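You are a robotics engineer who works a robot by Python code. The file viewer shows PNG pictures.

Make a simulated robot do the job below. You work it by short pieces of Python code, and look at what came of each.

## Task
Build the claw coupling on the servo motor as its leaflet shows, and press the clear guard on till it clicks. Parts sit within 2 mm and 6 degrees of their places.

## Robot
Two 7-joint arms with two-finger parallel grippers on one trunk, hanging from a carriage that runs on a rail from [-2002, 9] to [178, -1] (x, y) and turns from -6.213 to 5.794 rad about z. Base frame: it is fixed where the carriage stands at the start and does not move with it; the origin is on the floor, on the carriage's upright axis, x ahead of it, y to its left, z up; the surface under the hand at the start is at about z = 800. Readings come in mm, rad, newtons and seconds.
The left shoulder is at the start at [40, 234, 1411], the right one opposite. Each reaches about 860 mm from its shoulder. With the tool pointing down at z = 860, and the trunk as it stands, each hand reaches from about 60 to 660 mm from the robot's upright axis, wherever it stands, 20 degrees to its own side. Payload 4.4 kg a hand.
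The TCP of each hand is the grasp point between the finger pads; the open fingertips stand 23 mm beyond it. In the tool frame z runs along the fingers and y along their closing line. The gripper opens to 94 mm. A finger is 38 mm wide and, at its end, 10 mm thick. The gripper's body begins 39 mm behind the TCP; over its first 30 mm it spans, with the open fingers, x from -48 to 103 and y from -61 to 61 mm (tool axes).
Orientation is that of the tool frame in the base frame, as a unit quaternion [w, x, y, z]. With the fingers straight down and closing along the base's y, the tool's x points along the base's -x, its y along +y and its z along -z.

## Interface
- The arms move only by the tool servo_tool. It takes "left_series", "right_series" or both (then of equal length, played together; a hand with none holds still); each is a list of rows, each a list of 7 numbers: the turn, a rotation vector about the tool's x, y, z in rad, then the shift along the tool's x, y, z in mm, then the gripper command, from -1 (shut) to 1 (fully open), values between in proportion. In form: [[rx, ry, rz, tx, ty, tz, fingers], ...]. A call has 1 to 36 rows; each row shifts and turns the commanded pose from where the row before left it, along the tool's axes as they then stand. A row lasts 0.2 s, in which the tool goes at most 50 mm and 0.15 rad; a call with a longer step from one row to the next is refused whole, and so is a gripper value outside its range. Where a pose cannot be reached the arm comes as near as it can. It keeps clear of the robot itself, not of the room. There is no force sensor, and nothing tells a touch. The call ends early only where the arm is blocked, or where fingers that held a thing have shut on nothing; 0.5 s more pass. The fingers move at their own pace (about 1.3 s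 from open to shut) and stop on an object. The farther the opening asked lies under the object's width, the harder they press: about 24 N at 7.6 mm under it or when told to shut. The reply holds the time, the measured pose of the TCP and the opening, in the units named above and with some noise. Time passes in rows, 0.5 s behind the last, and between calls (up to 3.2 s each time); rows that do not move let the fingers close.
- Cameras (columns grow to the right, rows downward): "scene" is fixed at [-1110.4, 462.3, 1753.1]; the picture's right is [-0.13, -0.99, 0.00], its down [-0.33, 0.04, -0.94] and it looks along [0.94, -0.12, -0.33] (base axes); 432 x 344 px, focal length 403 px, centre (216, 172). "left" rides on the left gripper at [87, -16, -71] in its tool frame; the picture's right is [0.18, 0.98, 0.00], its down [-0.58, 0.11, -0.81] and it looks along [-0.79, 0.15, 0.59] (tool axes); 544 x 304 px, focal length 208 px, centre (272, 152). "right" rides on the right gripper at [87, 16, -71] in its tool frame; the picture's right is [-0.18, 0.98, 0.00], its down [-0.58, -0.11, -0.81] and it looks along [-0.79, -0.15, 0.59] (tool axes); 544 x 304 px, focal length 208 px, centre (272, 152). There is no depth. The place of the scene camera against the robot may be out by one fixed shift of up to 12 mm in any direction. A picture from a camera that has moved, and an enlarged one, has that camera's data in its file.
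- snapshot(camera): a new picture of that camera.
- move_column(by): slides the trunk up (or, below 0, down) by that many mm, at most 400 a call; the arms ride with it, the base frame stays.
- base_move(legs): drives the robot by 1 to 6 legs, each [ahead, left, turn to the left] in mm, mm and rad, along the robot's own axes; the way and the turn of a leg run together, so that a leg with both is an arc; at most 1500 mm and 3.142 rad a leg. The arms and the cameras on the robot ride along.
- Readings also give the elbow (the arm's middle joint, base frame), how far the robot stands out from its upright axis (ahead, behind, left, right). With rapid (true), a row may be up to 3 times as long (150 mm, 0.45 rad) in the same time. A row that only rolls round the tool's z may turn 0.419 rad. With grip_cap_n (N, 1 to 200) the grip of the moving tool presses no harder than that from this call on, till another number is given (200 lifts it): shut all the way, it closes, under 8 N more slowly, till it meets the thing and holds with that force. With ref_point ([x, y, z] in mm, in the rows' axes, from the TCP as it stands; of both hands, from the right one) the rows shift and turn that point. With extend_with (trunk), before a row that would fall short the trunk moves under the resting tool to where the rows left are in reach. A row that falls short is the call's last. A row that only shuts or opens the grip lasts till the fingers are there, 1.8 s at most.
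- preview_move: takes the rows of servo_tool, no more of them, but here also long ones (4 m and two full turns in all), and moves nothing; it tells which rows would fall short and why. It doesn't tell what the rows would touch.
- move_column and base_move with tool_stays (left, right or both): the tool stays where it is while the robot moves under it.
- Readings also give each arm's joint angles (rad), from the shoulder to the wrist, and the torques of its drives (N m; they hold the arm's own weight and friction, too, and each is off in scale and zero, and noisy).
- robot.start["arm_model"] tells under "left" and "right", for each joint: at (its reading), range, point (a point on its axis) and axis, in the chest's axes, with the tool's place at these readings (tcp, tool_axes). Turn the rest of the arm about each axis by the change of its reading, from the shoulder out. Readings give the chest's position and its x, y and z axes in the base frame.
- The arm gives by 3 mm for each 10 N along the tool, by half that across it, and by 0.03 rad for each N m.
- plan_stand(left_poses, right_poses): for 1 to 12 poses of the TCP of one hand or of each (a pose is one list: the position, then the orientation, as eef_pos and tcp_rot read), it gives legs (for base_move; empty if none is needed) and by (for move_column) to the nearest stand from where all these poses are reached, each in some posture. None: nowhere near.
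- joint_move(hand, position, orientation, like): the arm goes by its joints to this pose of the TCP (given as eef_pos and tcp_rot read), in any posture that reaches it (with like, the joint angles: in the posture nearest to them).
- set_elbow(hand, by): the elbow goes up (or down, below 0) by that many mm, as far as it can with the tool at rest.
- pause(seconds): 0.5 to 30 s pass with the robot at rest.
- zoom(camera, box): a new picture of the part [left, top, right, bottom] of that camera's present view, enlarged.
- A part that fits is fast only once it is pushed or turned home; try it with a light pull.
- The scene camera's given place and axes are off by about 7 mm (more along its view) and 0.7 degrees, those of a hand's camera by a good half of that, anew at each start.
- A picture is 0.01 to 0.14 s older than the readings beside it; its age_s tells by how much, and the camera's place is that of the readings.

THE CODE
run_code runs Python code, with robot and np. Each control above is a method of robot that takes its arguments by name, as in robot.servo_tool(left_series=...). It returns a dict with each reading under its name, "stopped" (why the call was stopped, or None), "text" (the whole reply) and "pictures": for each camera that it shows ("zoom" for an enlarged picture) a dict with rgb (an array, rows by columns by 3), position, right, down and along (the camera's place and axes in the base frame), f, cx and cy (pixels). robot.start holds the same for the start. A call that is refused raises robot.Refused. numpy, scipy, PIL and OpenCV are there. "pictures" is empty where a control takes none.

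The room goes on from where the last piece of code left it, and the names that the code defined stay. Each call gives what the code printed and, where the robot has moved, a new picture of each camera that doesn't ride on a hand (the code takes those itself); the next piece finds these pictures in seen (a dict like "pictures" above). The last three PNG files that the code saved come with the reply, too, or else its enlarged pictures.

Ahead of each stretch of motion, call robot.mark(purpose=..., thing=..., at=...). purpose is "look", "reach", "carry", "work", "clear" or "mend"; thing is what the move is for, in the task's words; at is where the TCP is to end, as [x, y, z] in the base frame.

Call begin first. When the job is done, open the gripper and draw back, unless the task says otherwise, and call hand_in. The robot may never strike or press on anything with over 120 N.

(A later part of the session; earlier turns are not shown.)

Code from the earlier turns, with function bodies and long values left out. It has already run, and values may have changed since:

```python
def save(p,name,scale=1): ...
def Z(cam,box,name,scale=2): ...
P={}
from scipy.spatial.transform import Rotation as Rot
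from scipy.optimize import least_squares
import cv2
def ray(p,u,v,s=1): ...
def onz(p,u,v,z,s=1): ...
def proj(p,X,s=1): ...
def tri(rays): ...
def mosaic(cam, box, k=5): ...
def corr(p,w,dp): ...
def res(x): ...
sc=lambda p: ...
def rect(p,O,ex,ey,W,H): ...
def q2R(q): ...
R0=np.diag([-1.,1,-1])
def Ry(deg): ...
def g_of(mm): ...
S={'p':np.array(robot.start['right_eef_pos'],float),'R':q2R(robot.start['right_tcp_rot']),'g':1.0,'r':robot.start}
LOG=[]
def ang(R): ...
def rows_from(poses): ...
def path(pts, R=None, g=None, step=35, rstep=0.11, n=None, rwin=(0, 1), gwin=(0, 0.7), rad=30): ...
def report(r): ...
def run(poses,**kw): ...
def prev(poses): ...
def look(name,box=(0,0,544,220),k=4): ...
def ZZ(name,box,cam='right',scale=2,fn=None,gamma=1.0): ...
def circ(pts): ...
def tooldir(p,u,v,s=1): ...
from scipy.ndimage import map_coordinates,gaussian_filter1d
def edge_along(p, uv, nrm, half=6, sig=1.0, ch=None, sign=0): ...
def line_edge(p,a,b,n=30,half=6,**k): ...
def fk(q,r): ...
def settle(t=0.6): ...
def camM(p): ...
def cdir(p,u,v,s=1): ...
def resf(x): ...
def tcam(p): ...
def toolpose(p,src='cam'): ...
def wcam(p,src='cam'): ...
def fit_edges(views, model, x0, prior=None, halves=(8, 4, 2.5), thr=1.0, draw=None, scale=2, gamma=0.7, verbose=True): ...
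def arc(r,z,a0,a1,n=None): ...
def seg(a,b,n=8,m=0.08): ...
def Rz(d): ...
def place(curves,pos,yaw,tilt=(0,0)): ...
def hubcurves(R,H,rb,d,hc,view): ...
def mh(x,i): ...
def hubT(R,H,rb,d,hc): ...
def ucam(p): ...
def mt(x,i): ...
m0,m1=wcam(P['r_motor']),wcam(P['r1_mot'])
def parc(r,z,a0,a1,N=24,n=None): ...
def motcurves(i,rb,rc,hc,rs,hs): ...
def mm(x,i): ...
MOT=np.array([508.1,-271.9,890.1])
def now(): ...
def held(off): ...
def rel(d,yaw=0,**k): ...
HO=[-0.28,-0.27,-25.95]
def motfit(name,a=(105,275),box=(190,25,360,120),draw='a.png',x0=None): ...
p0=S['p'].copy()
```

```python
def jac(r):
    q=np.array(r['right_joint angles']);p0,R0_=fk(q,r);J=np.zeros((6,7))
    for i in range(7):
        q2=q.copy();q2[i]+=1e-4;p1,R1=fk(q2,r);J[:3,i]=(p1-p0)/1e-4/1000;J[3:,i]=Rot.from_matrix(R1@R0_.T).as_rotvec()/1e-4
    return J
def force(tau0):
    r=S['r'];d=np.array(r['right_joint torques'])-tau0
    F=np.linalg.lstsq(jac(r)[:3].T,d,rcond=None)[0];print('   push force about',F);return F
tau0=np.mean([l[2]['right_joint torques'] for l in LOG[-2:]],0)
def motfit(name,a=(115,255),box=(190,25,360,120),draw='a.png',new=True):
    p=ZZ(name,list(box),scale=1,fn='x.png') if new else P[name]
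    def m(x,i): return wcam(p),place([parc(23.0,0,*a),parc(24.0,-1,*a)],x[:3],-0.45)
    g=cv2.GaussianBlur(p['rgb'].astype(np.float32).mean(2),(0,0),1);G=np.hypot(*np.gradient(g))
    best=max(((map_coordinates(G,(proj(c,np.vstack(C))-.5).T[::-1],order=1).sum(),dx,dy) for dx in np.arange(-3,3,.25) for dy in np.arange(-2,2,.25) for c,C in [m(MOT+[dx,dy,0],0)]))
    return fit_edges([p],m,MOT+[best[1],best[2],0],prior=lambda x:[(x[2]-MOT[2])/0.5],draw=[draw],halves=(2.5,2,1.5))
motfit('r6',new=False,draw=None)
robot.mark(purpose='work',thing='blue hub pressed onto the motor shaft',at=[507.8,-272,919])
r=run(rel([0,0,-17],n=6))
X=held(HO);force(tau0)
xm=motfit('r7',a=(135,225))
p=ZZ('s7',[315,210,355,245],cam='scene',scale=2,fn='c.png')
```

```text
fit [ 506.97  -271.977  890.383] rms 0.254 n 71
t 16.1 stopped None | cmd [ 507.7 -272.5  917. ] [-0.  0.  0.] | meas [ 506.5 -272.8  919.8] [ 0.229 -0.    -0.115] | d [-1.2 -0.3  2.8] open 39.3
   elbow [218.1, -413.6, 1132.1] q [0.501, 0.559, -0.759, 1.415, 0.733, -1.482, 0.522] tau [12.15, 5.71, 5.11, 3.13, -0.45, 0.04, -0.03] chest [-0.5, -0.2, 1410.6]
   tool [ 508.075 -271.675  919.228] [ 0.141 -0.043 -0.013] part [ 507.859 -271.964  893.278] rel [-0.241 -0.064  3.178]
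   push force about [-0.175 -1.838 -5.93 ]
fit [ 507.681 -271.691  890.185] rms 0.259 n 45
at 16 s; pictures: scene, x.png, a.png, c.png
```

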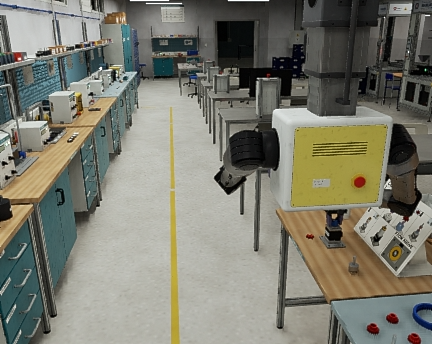

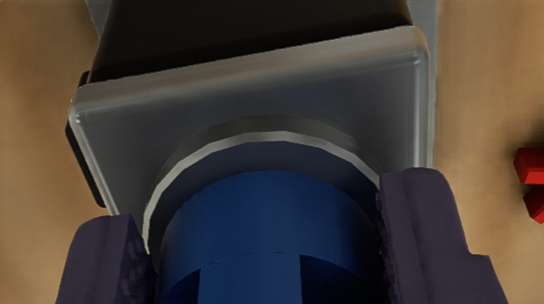

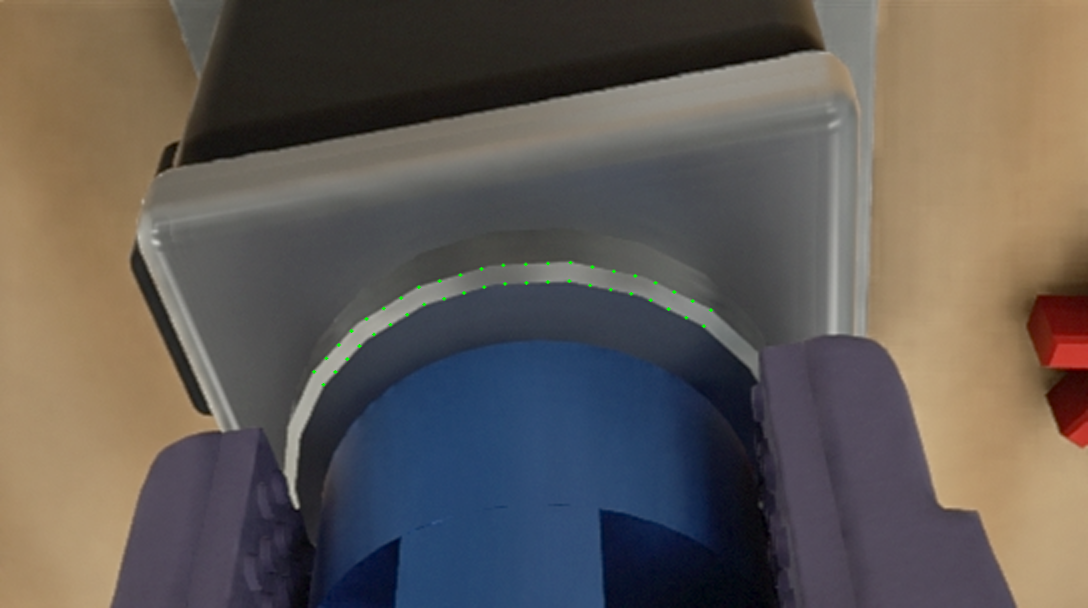

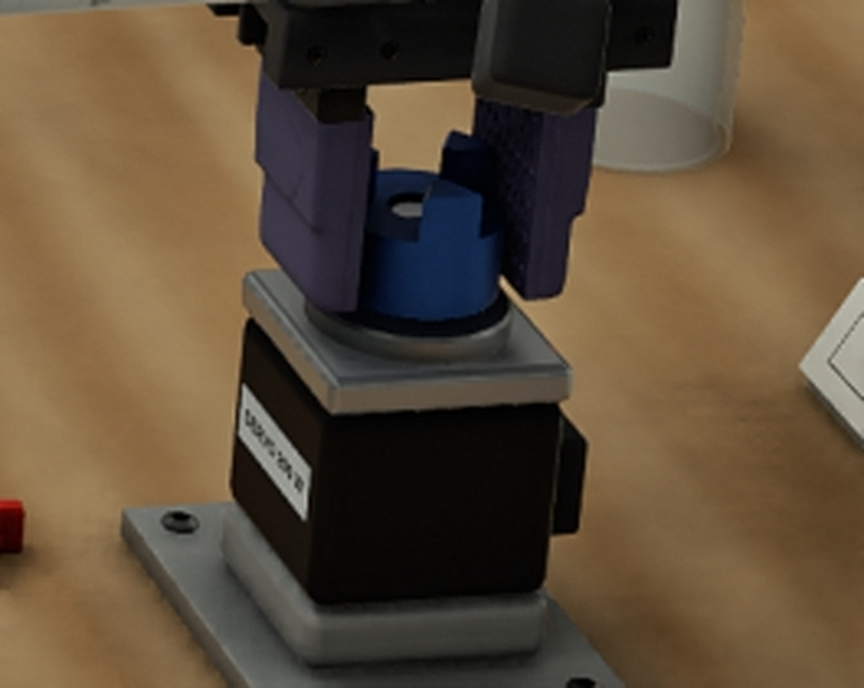

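```python
robot.mark(purpose='work',thing='blue hub pressed onto the motor shaft',at=[507.8,-272,919])
r=run(rel([0,0,-4],n=2))
X=held(HO);force(tau0)
xm=motfit('r8',a=(135,225),draw=None)
p=ZZ('r8_hub',[180,66,364,170],scale=2,gamma=0.5,fn='b.png')
xt=fit_edges([p],mt,[-0.29,-0.26,-25.5,-0.3,0,0],halves=(4,3,2),thr=0.4)
# spider from the earlier views
save(P['r4'],'a.png',0.7)
```

```text
t 16.8 stopped None | cmd [ 507.7 -272.5  913. ] [-0.  0.  0.] | meas [ 506.6 -272.7  919.6] [ 0.229 -0.    -0.115] | d [-1.1 -0.2  6.6] open 39.4
   elbow [218.1, -413.6, 1132.1] q [0.501, 0.557, -0.759, 1.414, 0.731, -1.48, 0.52] tau [10.39, 5.49, 3.77, 0.59, -1.11, 0.78, 0.0] chest [-0.7, -0.2, 1410.7]
   tool [ 508.194 -271.625  919.041] [ 0.153 -0.024  0.003] part [ 507.983 -271.905  893.091] rel [-0.117 -0.005  2.991]
   push force about [  6.367  -2.205 -16.953]
fit [ 507.695 -271.663  890.186] rms 0.256 n 45
fit [ -0.513  -0.228 -25.248  -0.218  -0.056   0.227] rms 0.277 n 79
at 17 s; pictures: scene, x.png, b.png, a.png
```

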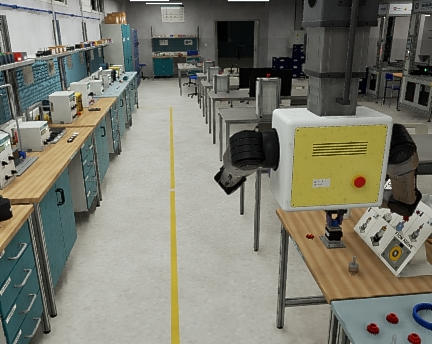

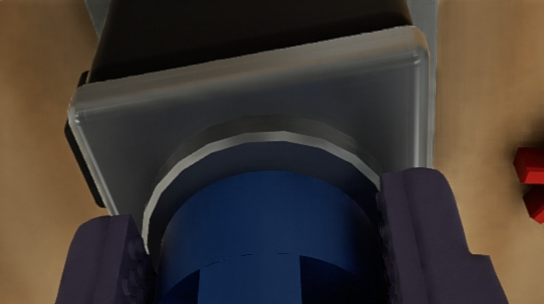

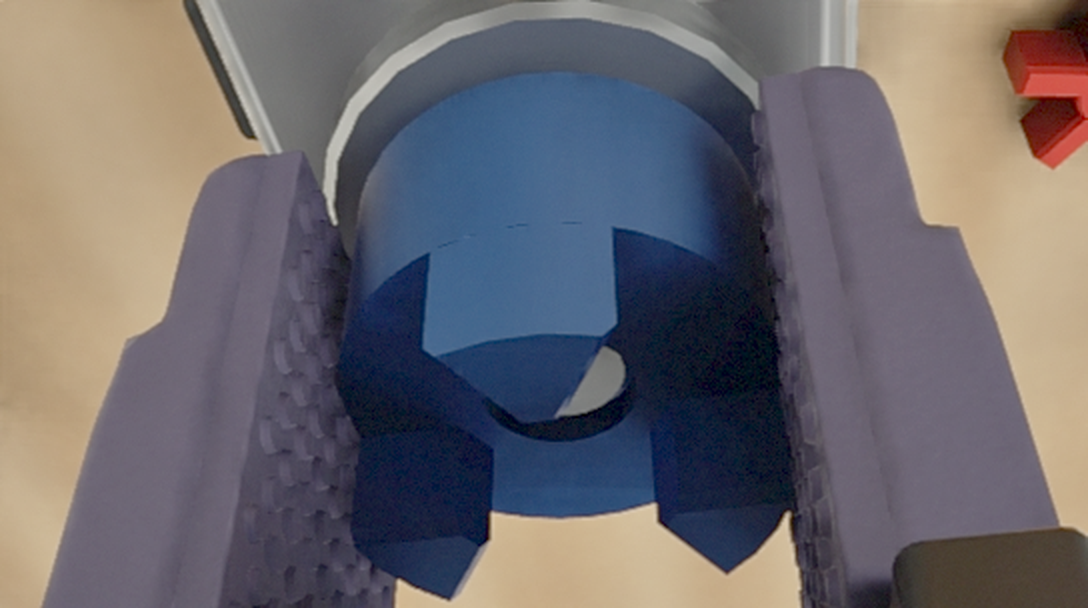

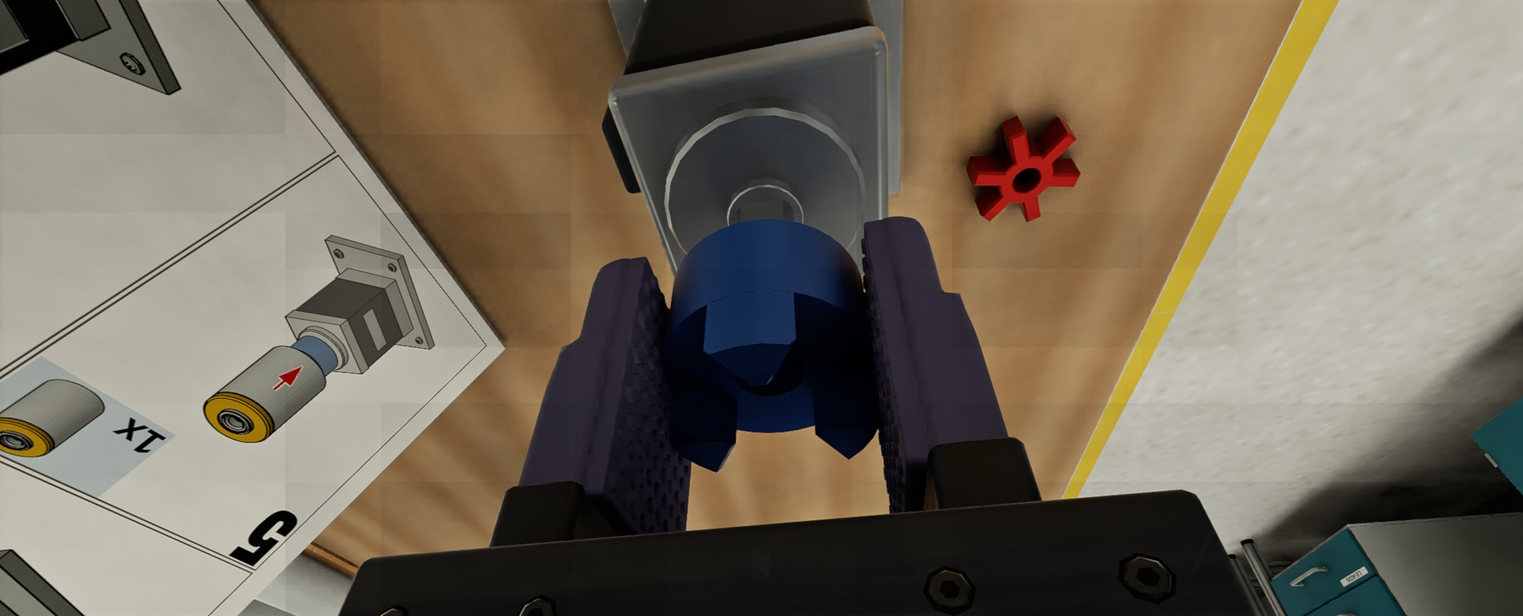

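```python
MOT=np.array([507.7,-271.8,890.2])
def crop(p,box):
    l,t,r_,b=box;q=dict(p);q['rgb']=p['rgb'][t:b,l:r_].copy();q['cx']=p['cx']-l;q['cy']=p['cy']-t;return q
w4=wcam(P['r4_mot'])
print(tri([ray(m0,857,362,2),ray(w4,1566,234,3)]))
for uv in [(1524,109),(1561,92),(1420,216),(1420,249),(1440,334),(1463,349),(1571,350),(1606,336)]:
    X=onz(w4,*uv,810.6,3);print(X)
c4=crop(P['r4'],(1340,140,1600,340))
c=onz(w4,1566,234,810.6,3);a=onz(w4,1543,100,810.6,3);b=onz(w4,1588,343,810.6,3);yaw0=np.degrees(np.arctan2(*(b-a)[1::-1]));print(c,yaw0)
def spcurves(Ra,w,rh,arms=range(6),hole=True):
    c=[arc(rh,0,0,350,24)] if hole else []
    for k in arms:
        c+=place([seg((10,w,0),(Ra,w,0),6),seg((10,-w,0),(Ra,-w,0),6),seg((Ra,-w,0),(Ra,w,0),3,0.25)],(0,0,0),60*k)
    return c
VS=[c4,P['r4_mot'],P['r_motor']]
def ms(x,i): return wcam(VS[i]),place(spcurves(*x[4:7]),x[:3]+(x[7:10] if i==2 else 0),x[3])
xs=fit_edges(VS,ms,[*c,yaw0,19.3,2.5,4.5,0,0,0],prior=lambda x:x[7:10]/0.5,draw=['a.png',None,'b.png'],scale=3,halves=(3,2,1.5))
```

```text
(array([ 567.039, -181.3  ,  807.503]), [0.16670284946671135, 0.1667028494669663])
[ 546.272 -190.648  810.6  ]
[ 544.89  -186.509  810.6  ]
[ 558.604 -201.793  810.6  ]
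[ 563.467 -201.282  810.6  ]
[ 577.324 -197.137  810.6  ]
[ 580.404 -193.669  810.6  ]
[ 583.331 -178.694  810.6  ]
[ 581.862 -174.294  810.6  ]
[ 564.741 -182.536  810.6  ] 17.894787454127073
fit [ 566.739 -181.413  807.952   18.262   19.036    2.067    5.06     0.493    0.009    0.237] rms 0.289 n 279
at 17 s; pictures: a.png, b.png
```

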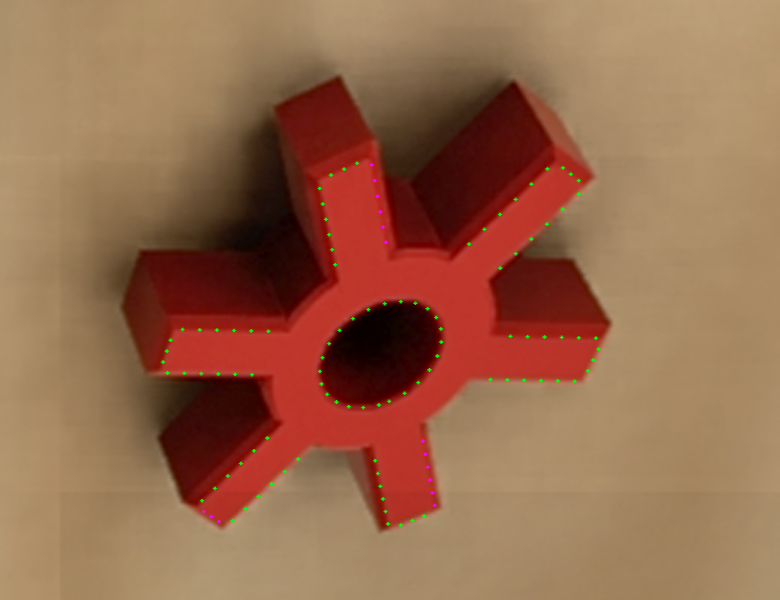

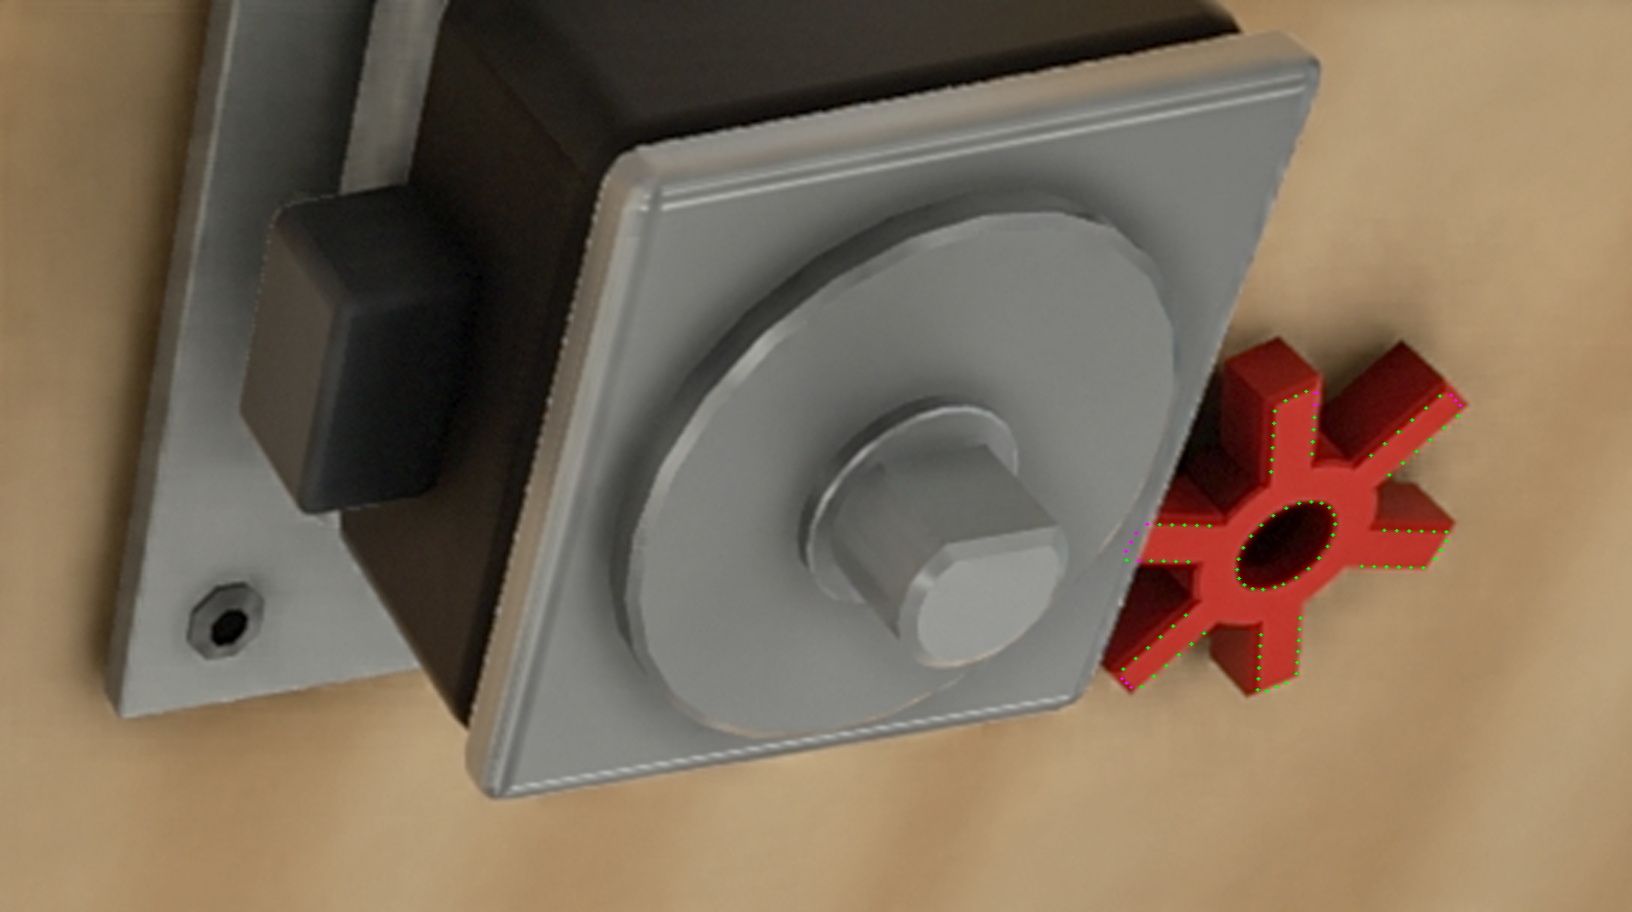

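```python
t1=tcam(P['r1'])
for uv in [(1708,703),(520,797),(1805,591),(1877,700)]: print(onz(t1,*uv,-39))
w=wcam(c4)
for b,t in [((275,107),(309,172)),((341,76),(376,143)),((515,80),(556,146)),((141,251),(168,318))]:
    X=onz(w,*t,807.5,3);o,d=ray(w,*b,3);k=(X[:2]-o[:2])@d[:2]/(d[:2]@d[:2]);print(X,o+k*d)
# body from the scene picture at the first stop
s1=sc(P['s1']);tp=P['r1']['tp']
def onx(p,u,v,x,s):
    o,d=ray(p,u,v,s);return o+d*(x-o[0])/d[0]
for uv in [(207,461),(499,441),(246,290),(543,280),(250,222),(545,205)]:
    print(uv,onx(s1,*uv,tp[0]-(19 if uv[1]>400 else 37),2)-tp)
```

```text
[ 24.899  47.09  -39.   ]
[ 25.747 -46.455 -39.   ]
[ 37.998  47.274 -39.   ]
[ 23.218  58.487 -39.   ]
[ 548.647 -190.059  807.5  ] [ 548.729 -190.208  796.466]
[ 547.116 -184.997  807.5  ] [ 547.119 -185.001  796.285]
[ 550.082 -170.319  807.5  ] [ 550.122 -170.375  796.37 ]
[ 559.944 -200.175  807.5  ] [ 559.964 -200.221  796.483]
(207, 461) [-19.     50.74  -23.255]
(499, 441) [-19.    -44.648 -23.232]
(246, 290) [-37.     53.858  44.572]
(543, 280) [-37.    -41.424  41.414]
(250, 222) [-37.     55.094  67.399]
(545, 205) [-37.    -38.791  66.814]
at 17 s; pictures: none, as the robot has not moved
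```

```python
robot.mark(purpose='clear',thing='blue hub',at=[507.7,-272.5,919])
p0=S['p'].copy()
r=run([(p0+[0,0,3],S['R'],-1.0),(p0+[0,0,5.5],S['R'],g_of(56)),(p0+[0,0,6],S['R'],g_of(56))])
if r['right_opening']>46:
    robot.mark(purpose='reach',thing='red spider of the claw coupling',at=[565,-182.3,846])
    ps_=path([[507.7,-272.5,972],[565,-182.3,972],[565,-182.3,846]],R=Ry(-11.7),step=30,rwin=(0.15,0.6),rad=32)
    print([a[0].round() for a in ps_])
    r=run(ps_)
    settle(0.5)
    p=ZZ('r9',[190,55,356,148],scale=3,gamma=0.7,fn='a.png')
    print(toolpose(p)[0],ang(toolpose(p)[1]))
    p=ZZ('s9',[290,205,350,255],cam='scene',scale=2,fn='c.png')
```

```text
t 18.0 stopped None | cmd [ 507.7 -272.5  919. ] [-0.  0.  0.] | meas [ 507.8 -272.8  919.6] [ 0.229 -0.    -0.115] | d [ 0.1 -0.3  0.6] open 55.4
   elbow [217.0, -412.2, 1133.7] q [0.499, 0.557, -0.759, 1.414, 0.731, -1.478, 0.52] tau [15.31, 4.44, 6.31, 4.81, -0.16, -0.09, -0.04] chest [-0.6, -0.1, 1410.4]
[array([ 508., -272.,  924.]), array([ 508., -272.,  938.]), array([ 510., -269.,  962.]), array([ 524., -246.,  972.]), array([ 540., -222.,  972.]), array([ 555., -197.,  970.]), array([ 565., -183.,  948.]), array([ 565., -182.,  919.]), array([ 565., -182.,  890.]), array([ 565., -182.,  865.]), array([ 565., -182.,  851.]), array([ 565., -182.,  846.])]
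t 20.9 stopped None | cmd [ 565.  -182.3  846. ] [  0.    0.  -11.7] | meas [ 565.2 -182.2  847.2] [  0.114  -0.012 -11.82 ] | d [0.2 0.1 1.2] open 55.4
   elbow [281.4, -294.1, 1128.9] q [0.648, 0.211, -0.806, 0.85, 0.613, -1.274, 0.628] tau [17.74, -0.06, 3.69, 5.16, -0.23, -0.09, 0.02] chest [-0.6, -0.1, 1409.9]
t 21.4 stopped None | cmd [ 565.  -182.3  846. ] [  0.    0.  -11.7] | meas [ 565.2 -182.3  847. ] [  0.114  -0.012 -11.82 ] | d [0.2 0.  1. ] open 55.4
   elbow [281.4, -294.1, 1128.9] q [0.648, 0.211, -0.806, 0.85, 0.613, -1.272, 0.628] tau [17.96, -0.69, 3.85, 4.97, -0.17, -0.09, -0.01] chest [-0.6, -0.1, 1409.9]
[ 565.319 -181.395  845.583] [  0.104  -0.056 -11.677]
at 21 s; pictures: scene, a.png, c.png
```

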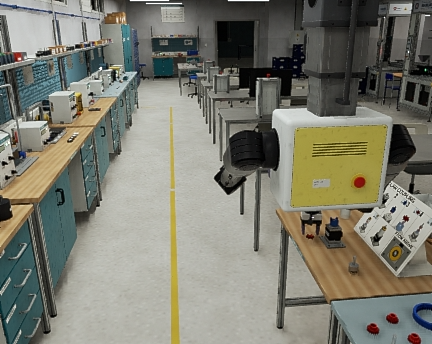

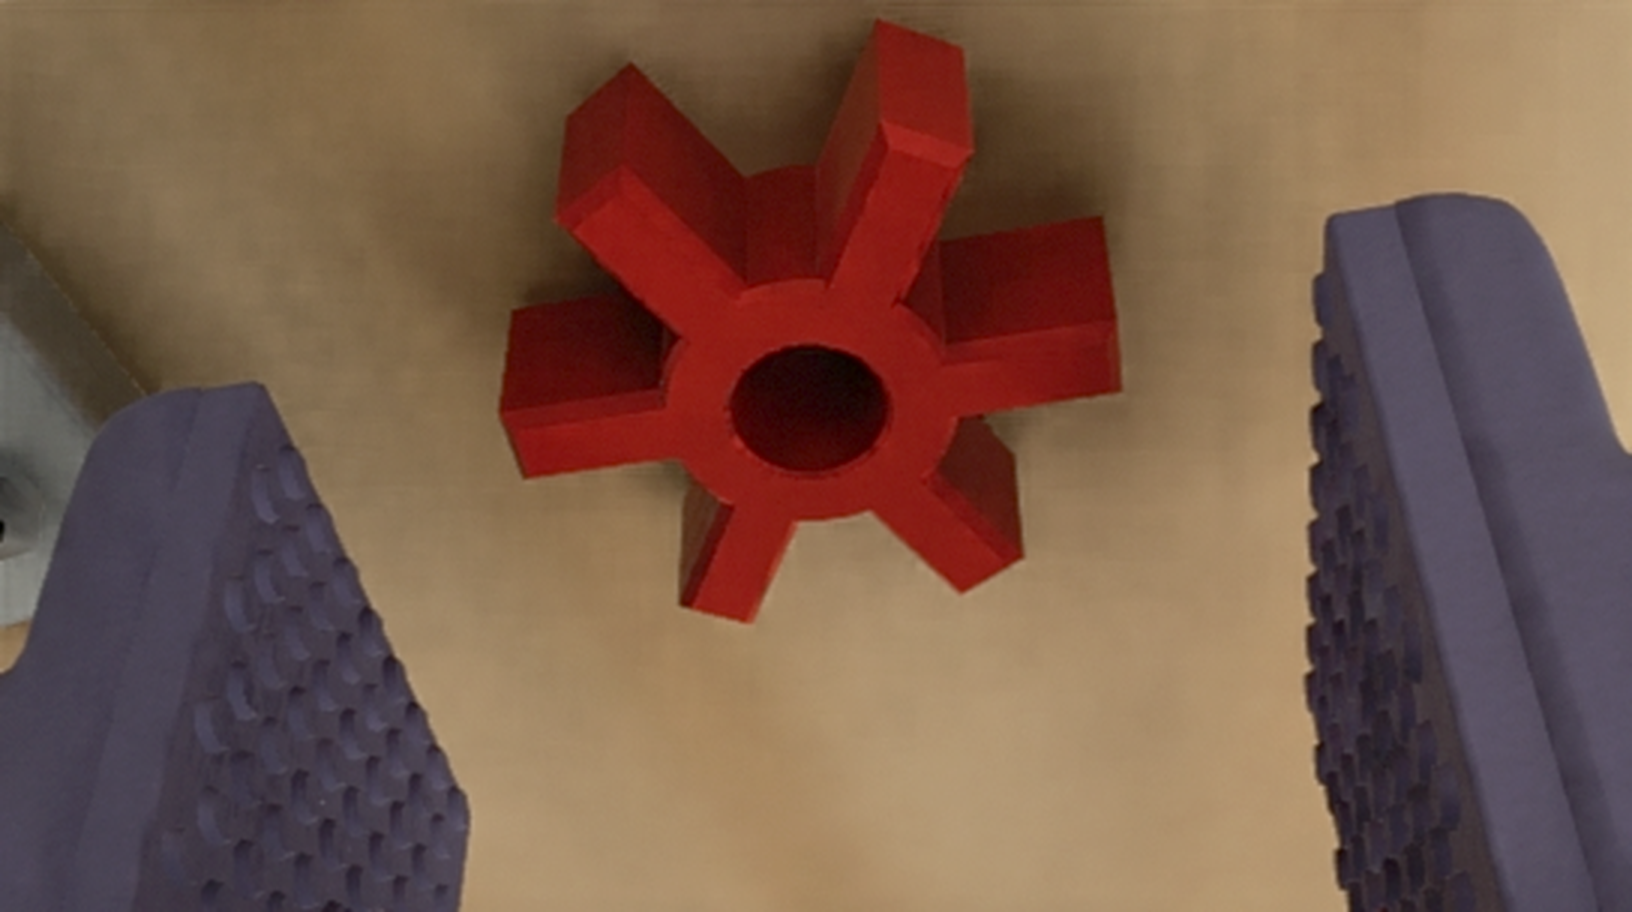

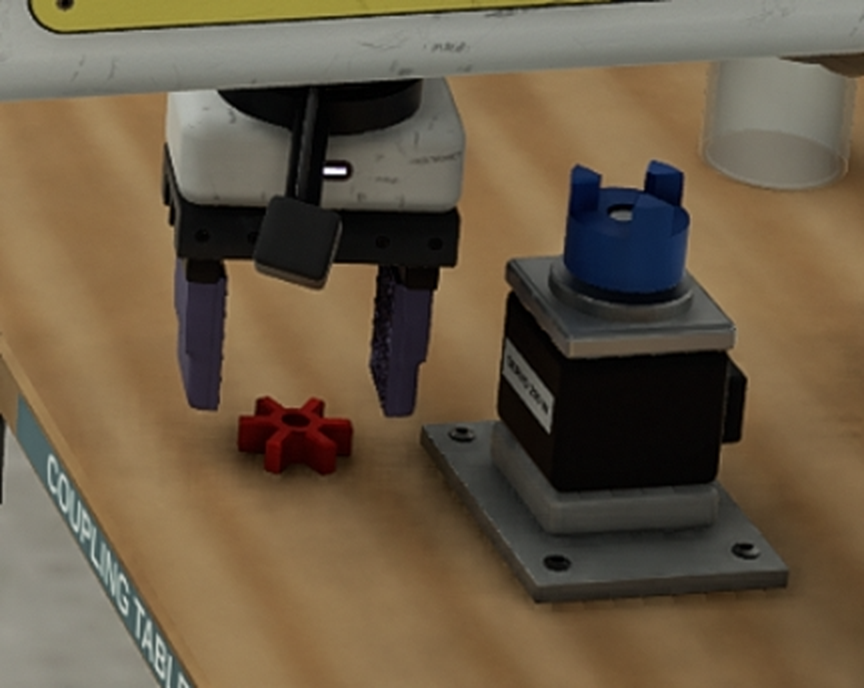

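```python
w9=wcam(P['r9'])
print(tri([ray(m0,857,362,2),ray(w4,1566,234,3),ray(w9,809,409,3)]),tri([ray(w4,1566,234,3),ray(w9,809,409,3)]))
obsS=[(150,1,'lo',878,19),(150,-1,'lo',962,47),(150,1,'up',879,122),(150,-1,'up',973,152),(210,-1,'lo',632,63),(210,1,'lo',568,117),(210,-1,'up',625,168),(210,1,'up',555,218),(90,1,'lo',1102,216),(90,1,'up',1116,319),(90,-1,'up',1122,391),(270,-1,'lo',513,310),(270,-1,'up',499,411),(30,1,'up',1025,556),(330,-1,'up',679,604)]
u9=ucam(P['r9'])
for Ra in(19.5,19.8,20):
    def f(x):
        o=[]
        for a,sg,l,u,v in obsS:
            X=x[:3]+Rz(a+x[3])@np.array([Ra,sg*x[4],0 if l=='up' else -x[5]]);o+=list(proj(u9,X,3)[0]-[u,v])
        return o
    s=least_squares(f,[0,0,-36,0,2.7,10]);t,R=toolpose(P['r9']);print(Ra,s.x,np.std(s.fun),t+R@R0@s.x[:3])
```

```text
(array([ 565.297, -182.598,  809.768]), [0.5805351820091528, 0.35147733536829906, 0.5904245845803403]) (array([ 564.525, -182.545,  810.377]), [0.304908756908936, 0.30490875690875674])
19.5 [ -0.851  -1.329 -36.052  -0.042   2.741  10.6  ] 1.1256201196412954 [ 564.282 -182.559  809.53 ]
19.8 [  0.41   -1.56  -37.653  -0.042   2.783  10.763] 1.1256201185252515 [ 565.473 -183.042  807.932]
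20 [  1.25   -1.713 -38.72   -0.042   2.811  10.871] 1.1256201181941885 [ 566.267 -183.363  806.867]
at 21 s; pictures: none, as the robot has not moved
```

```python
robot.mark(purpose='reach',thing='red spider of the claw coupling',at=[564.3,-183.3,826])
ps_=rel([-0.8,-1.1,-20.0],g=g_of(48),n=4,gwin=(0,1))
ps_+= [(ps_[-1][0],ps_[-1][1],-1.0)]*2
r=run(ps_)
p=ZZ('r10',[180,62,364,166],scale=3,gamma=0.7,fn='a.png')
print(toolpose(p)[0],ang(toolpose(p)[1]))
def spT(Ra=19.5,w=2.74,h=10.6):
    c=[]
    for a,sg in [(150,1),(210,-1),(90,1),(270,-1)]:
        r0_=10 if a in(150,210) else 14
        c+=place([seg((r0_,sg*w,-h),(Ra-1,sg*w,-h),6),seg((10,sg*w,0),(Ra-1,sg*w,0),6)],(0,0,0),a)
    for a in(150,210): c+=place([seg((Ra,-w,-h),(Ra,w,-h),5,.2),seg((Ra,-w if a==150 else w,-h),(Ra,-w if a==150 else w,0),6,.15)],(0,0,0),a)
    c.append(arc(5.0,0.2,0,350,24))
    return c
def mst(x,i): return ucam(p),place(spT(),x[:3],x[3],x[4:6])
def coarse(p,m,x0,idx,rng,st=0.3):
    import itertools
    g=cv2.GaussianBlur(p['rgb'].astype(np.float32),(0,0),1.2);G=np.sqrt(sum(a**2 for a in np.gradient(g,axis=(0,1))).sum(2));G=np.sqrt(G)
    best=None
    for d in itertools.product(*[np.arange(-a,a+1e-6,st) for a in rng]):
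        x=np.array(x0,float);x[list(idx)]+=d;c,C=m(x,0);v=map_coordinates(G,(proj(c,np.vstack(C))-.5).T[::-1],order=1).sum()
        if best is None or v>best[0]: best=(v,x)
    return best[1]
xs=coarse(p,mst,[0,-0.26,-15.8,0,0,0],[0,2],[2.4,2.4])
xs=fit_edges([p],mst,xs,halves=(4,3,2),draw=['b.png'])
```

```text
t 23.3 stopped None | cmd [ 564.2 -183.4  826. ] [  0.    0.  -11.7] | meas [ 564.7 -182.8  826.8] [  0.      0.    -11.706] | d [0.5 0.6 0.8] open 38.1
   elbow [285.7, -277.4, 1127.9] q [0.654, 0.176, -0.806, 0.744, 0.611, -1.206, 0.59] tau [18.04, -0.6, 3.45, 4.69, -0.13, -0.11, -0.04] chest [-0.6, -0.1, 1409.9]
[ 563.939 -183.7    825.372] [  0.056   0.017 -11.537]
fit [ -1.423  -0.152 -15.388  -0.276  -0.449  -0.063] rms 0.342 n 84
at 23 s; pictures: scene, a.png, b.png
```

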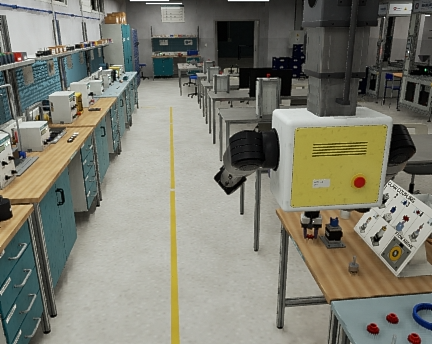

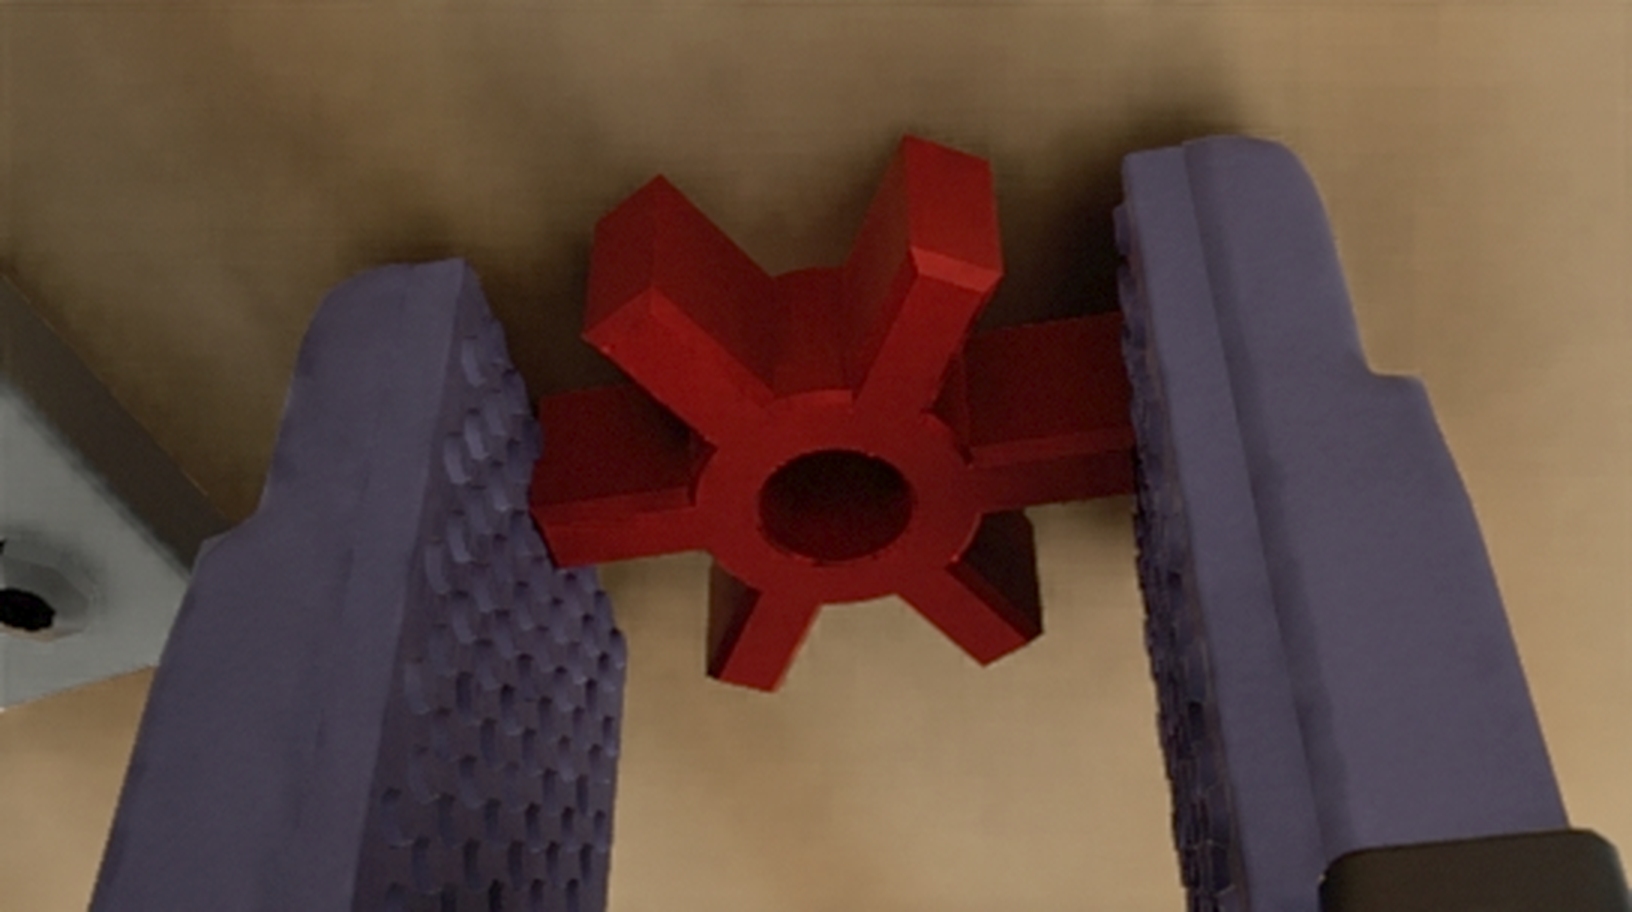

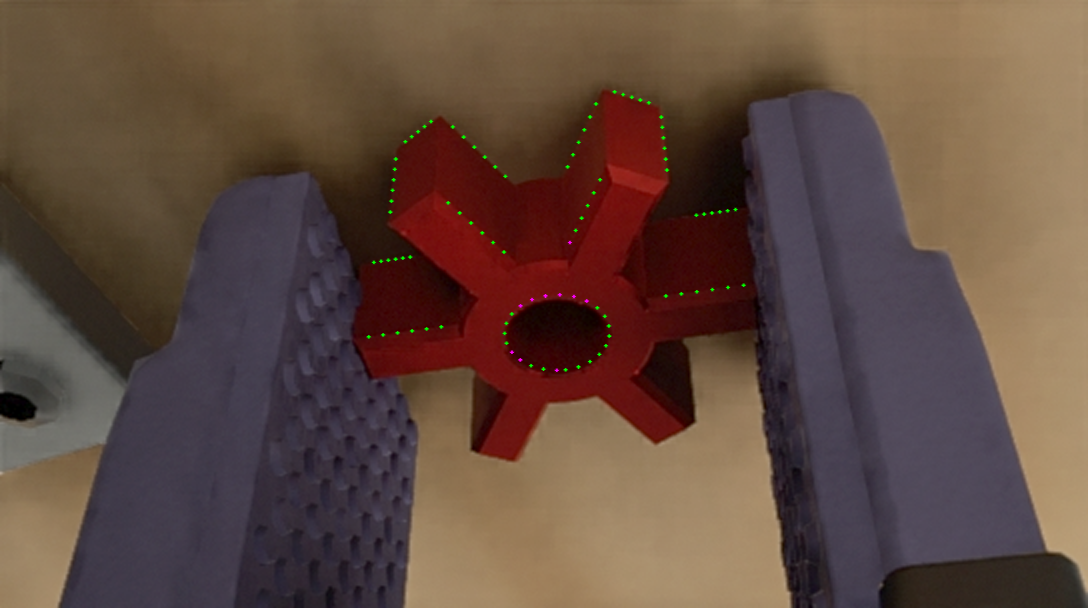

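```python
obsS=[(150,1,'lo',907,135),(150,-1,'lo',989,161),(150,1,'up',911,247),(150,-1,'up',1003,273),(210,-1,'lo',661,175),(210,1,'lo',596,226),(210,-1,'up',654,286),(210,1,'up',583,335),(30,1,'up',1043,632),(330,-1,'up',706,675)]
def spfit(p,obsS,Ra):
    u9=ucam(p);k=Ra/19.5
    def f(x):
        o=[];R=Rot.from_rotvec(np.radians([x[4],x[5],0])).as_matrix()
        for a,sg,l,u,v in obsS:
            X=x[:3]+R@Rz(a+x[3])@np.array([Ra,sg*2.74*k,0 if l=='up' else -10.6*k]);o+=list(proj(u9,X,3)[0]-[u,v])
        return o
    s=least_squares(f,[0,0,-16,0,0,0]);print(Ra,s.x,np.std(s.fun));return s.x
spfit(P['r10'],obsS,19.5);spfit(P['r10'],obsS,19.4)
robot.mark(purpose='carry',thing='red spider into the blue hub',at=[509.2,-271.8,957])
ps_=path([[564.2,-183.4,972],[509.2,-272.1,978],[509.2,-272.1,957]],R=Ry(0),step=30,rwin=(0.3,0.85),rad=35)
r=run(ps_)
settle(0.5)
p=ZZ('r11',[170,40,374,154],scale=3,gamma=0.6,fn='b.png')
print(toolpose(p)[0],ang(toolpose(p)[1]))
xs=fit_edges([p],mst,xs,halves=(4,3,2))
xm=motfit('r11m',box=(190,15,360,110))
```

```text
19.5 [ -0.956  -0.22  -15.872  -0.372  -0.666  -0.237] 1.2293824467439158
19.4 [ -1.376  -0.149 -15.441  -0.372  -0.666  -0.237] 1.2293824468170311
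t 26.1 stopped None | cmd [ 509.2 -272.1  957. ] [-0.  0.  0.] | meas [ 511.  -271.8  957.1] [0.229 0.    0.   ] | d [1.8 0.3 0.1] open 38.1
   elbow [220.1, -424.8, 1140.6] q [0.522, 0.588, -0.738, 1.508, 0.761, -1.567, 0.552] tau [15.46, 5.06, 6.51, 5.02, -0.19, -0.11, 0.01] chest [-0.6, -0.1, 1410.5]
t 26.6 stopped None | cmd [ 509.2 -272.1  957. ] [-0.  0.  0.] | meas [ 511.  -271.8  957.4] [0.229 0.    0.   ] | d [1.8 0.3 0.4] open 38.1
   elbow [219.9, -425.2, 1141.8] q [0.522, 0.588, -0.738, 1.508, 0.761, -1.567, 0.552] tau [15.45, 5.27, 6.47, 4.81, -0.15, -0.05, -0.03] chest [-0.6, -0.1, 1410.5]
[ 510.512 -270.786  956.955] [ 0.096 -0.032 -0.03 ]
fit [ -1.681  -0.025 -15.127   0.007  -0.268  -0.107] rms 0.322 n 76
fit [ 508.309 -270.895  890.301] rms 0.227 n 71
at 27 s; pictures: scene, b.png, x.png, a.png
```

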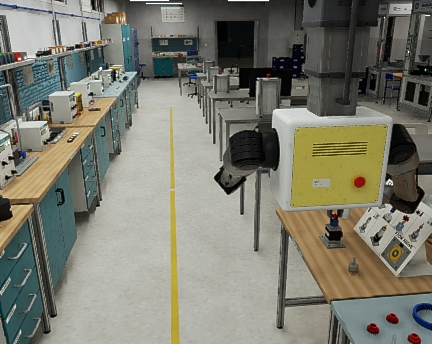

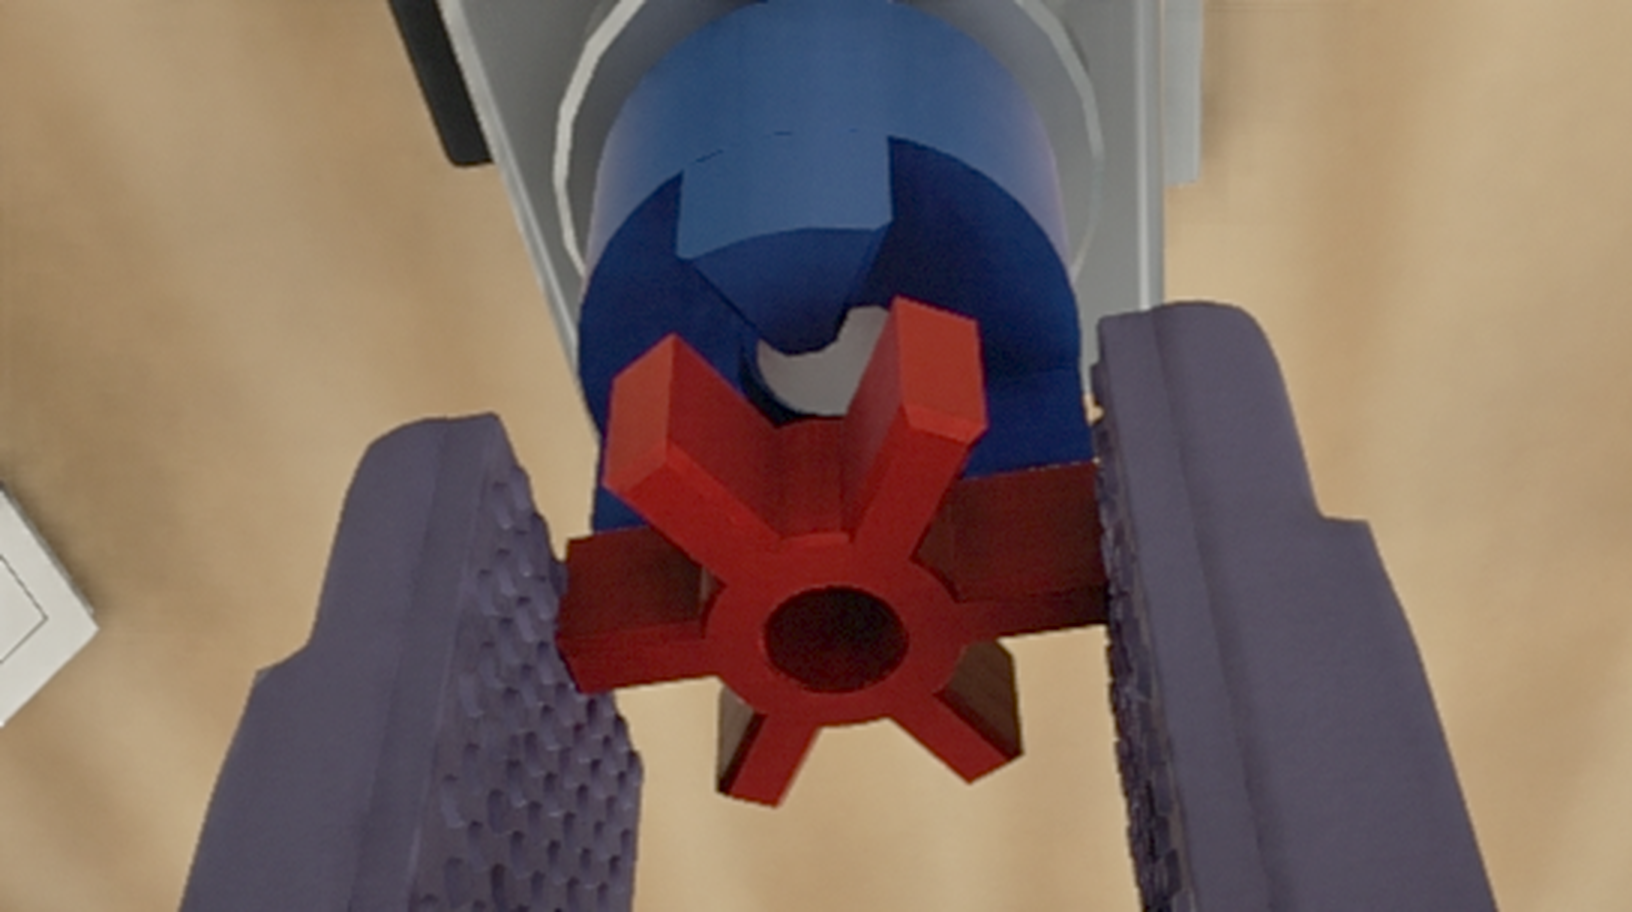

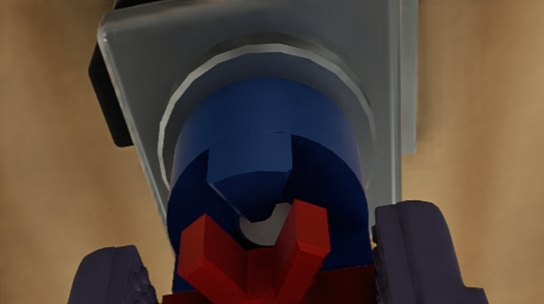

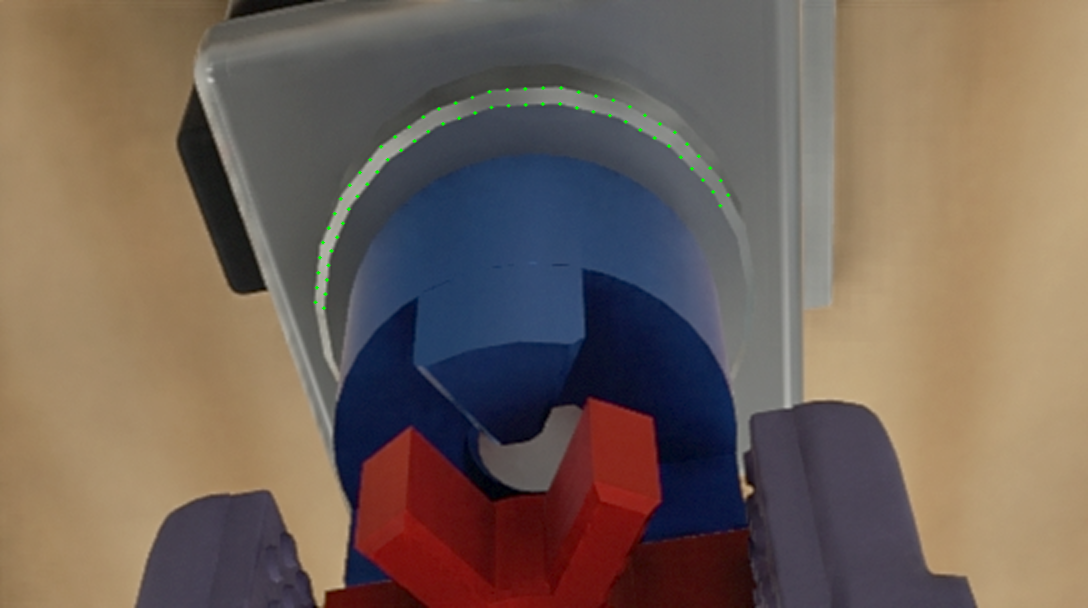

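```python
tau0=np.array(S['r']['right_joint torques'])
robot.mark(purpose='carry',thing='red spider into the blue hub',at=[508.9,-272.1,948.5])
p0=S['p'].copy()
r=run([(p0+np.array(d),S['R'],-1.0) for d in [(-0.3,0,-2),(-0.3,0,-4),(-0.3,0,-5.8),(-0.3,0,-7.3),(-0.3,0,-8.5)]])
SO=[-1.35,-0.25,-26.7]
X=held(SO);force(tau0)
xm=motfit('r12m',box=(190,15,360,110),draw=None)
p=ZZ('r12',[170,40,374,154],scale=3,gamma=0.6,fn='b.png')
xs=fit_edges([p],mst,xs,halves=(4,3,2))
p=ZZ('s12',[318,208,350,234],cam='scene',scale=2,fn='c.png')
```

```text
t 27.9 stopped None | cmd [ 508.9 -272.1  948.5] [-0.  0.  0.] | meas [ 509.7 -272.3  949.1] [0.229 0.    0.   ] | d [ 0.8 -0.2  0.6] open 38.1
   elbow [219.6, -424.5, 1140.0] q [0.513, 0.585, -0.742, 1.497, 0.752, -1.552, 0.55] tau [14.96, 4.38, 6.05, 4.23, -0.12, -0.08, -0.07] chest [-0.5, -0.1, 1410.5]
   tool [ 508.765 -270.942  949.731] [ 0.21  -0.034  0.   ] part [ 507.512 -271.207  923.026] rel [-0.188  0.593 32.826]
   push force about [ 1.657  0.992 -2.857]
fit [ 508.786 -271.389  890.523] rms 0.269 n 71
fit [ -1.59   -0.163 -15.202  -0.462  -0.792  -0.188] rms 0.409 n 76
at 28 s; pictures: scene, x.png, b.png, c.png
```

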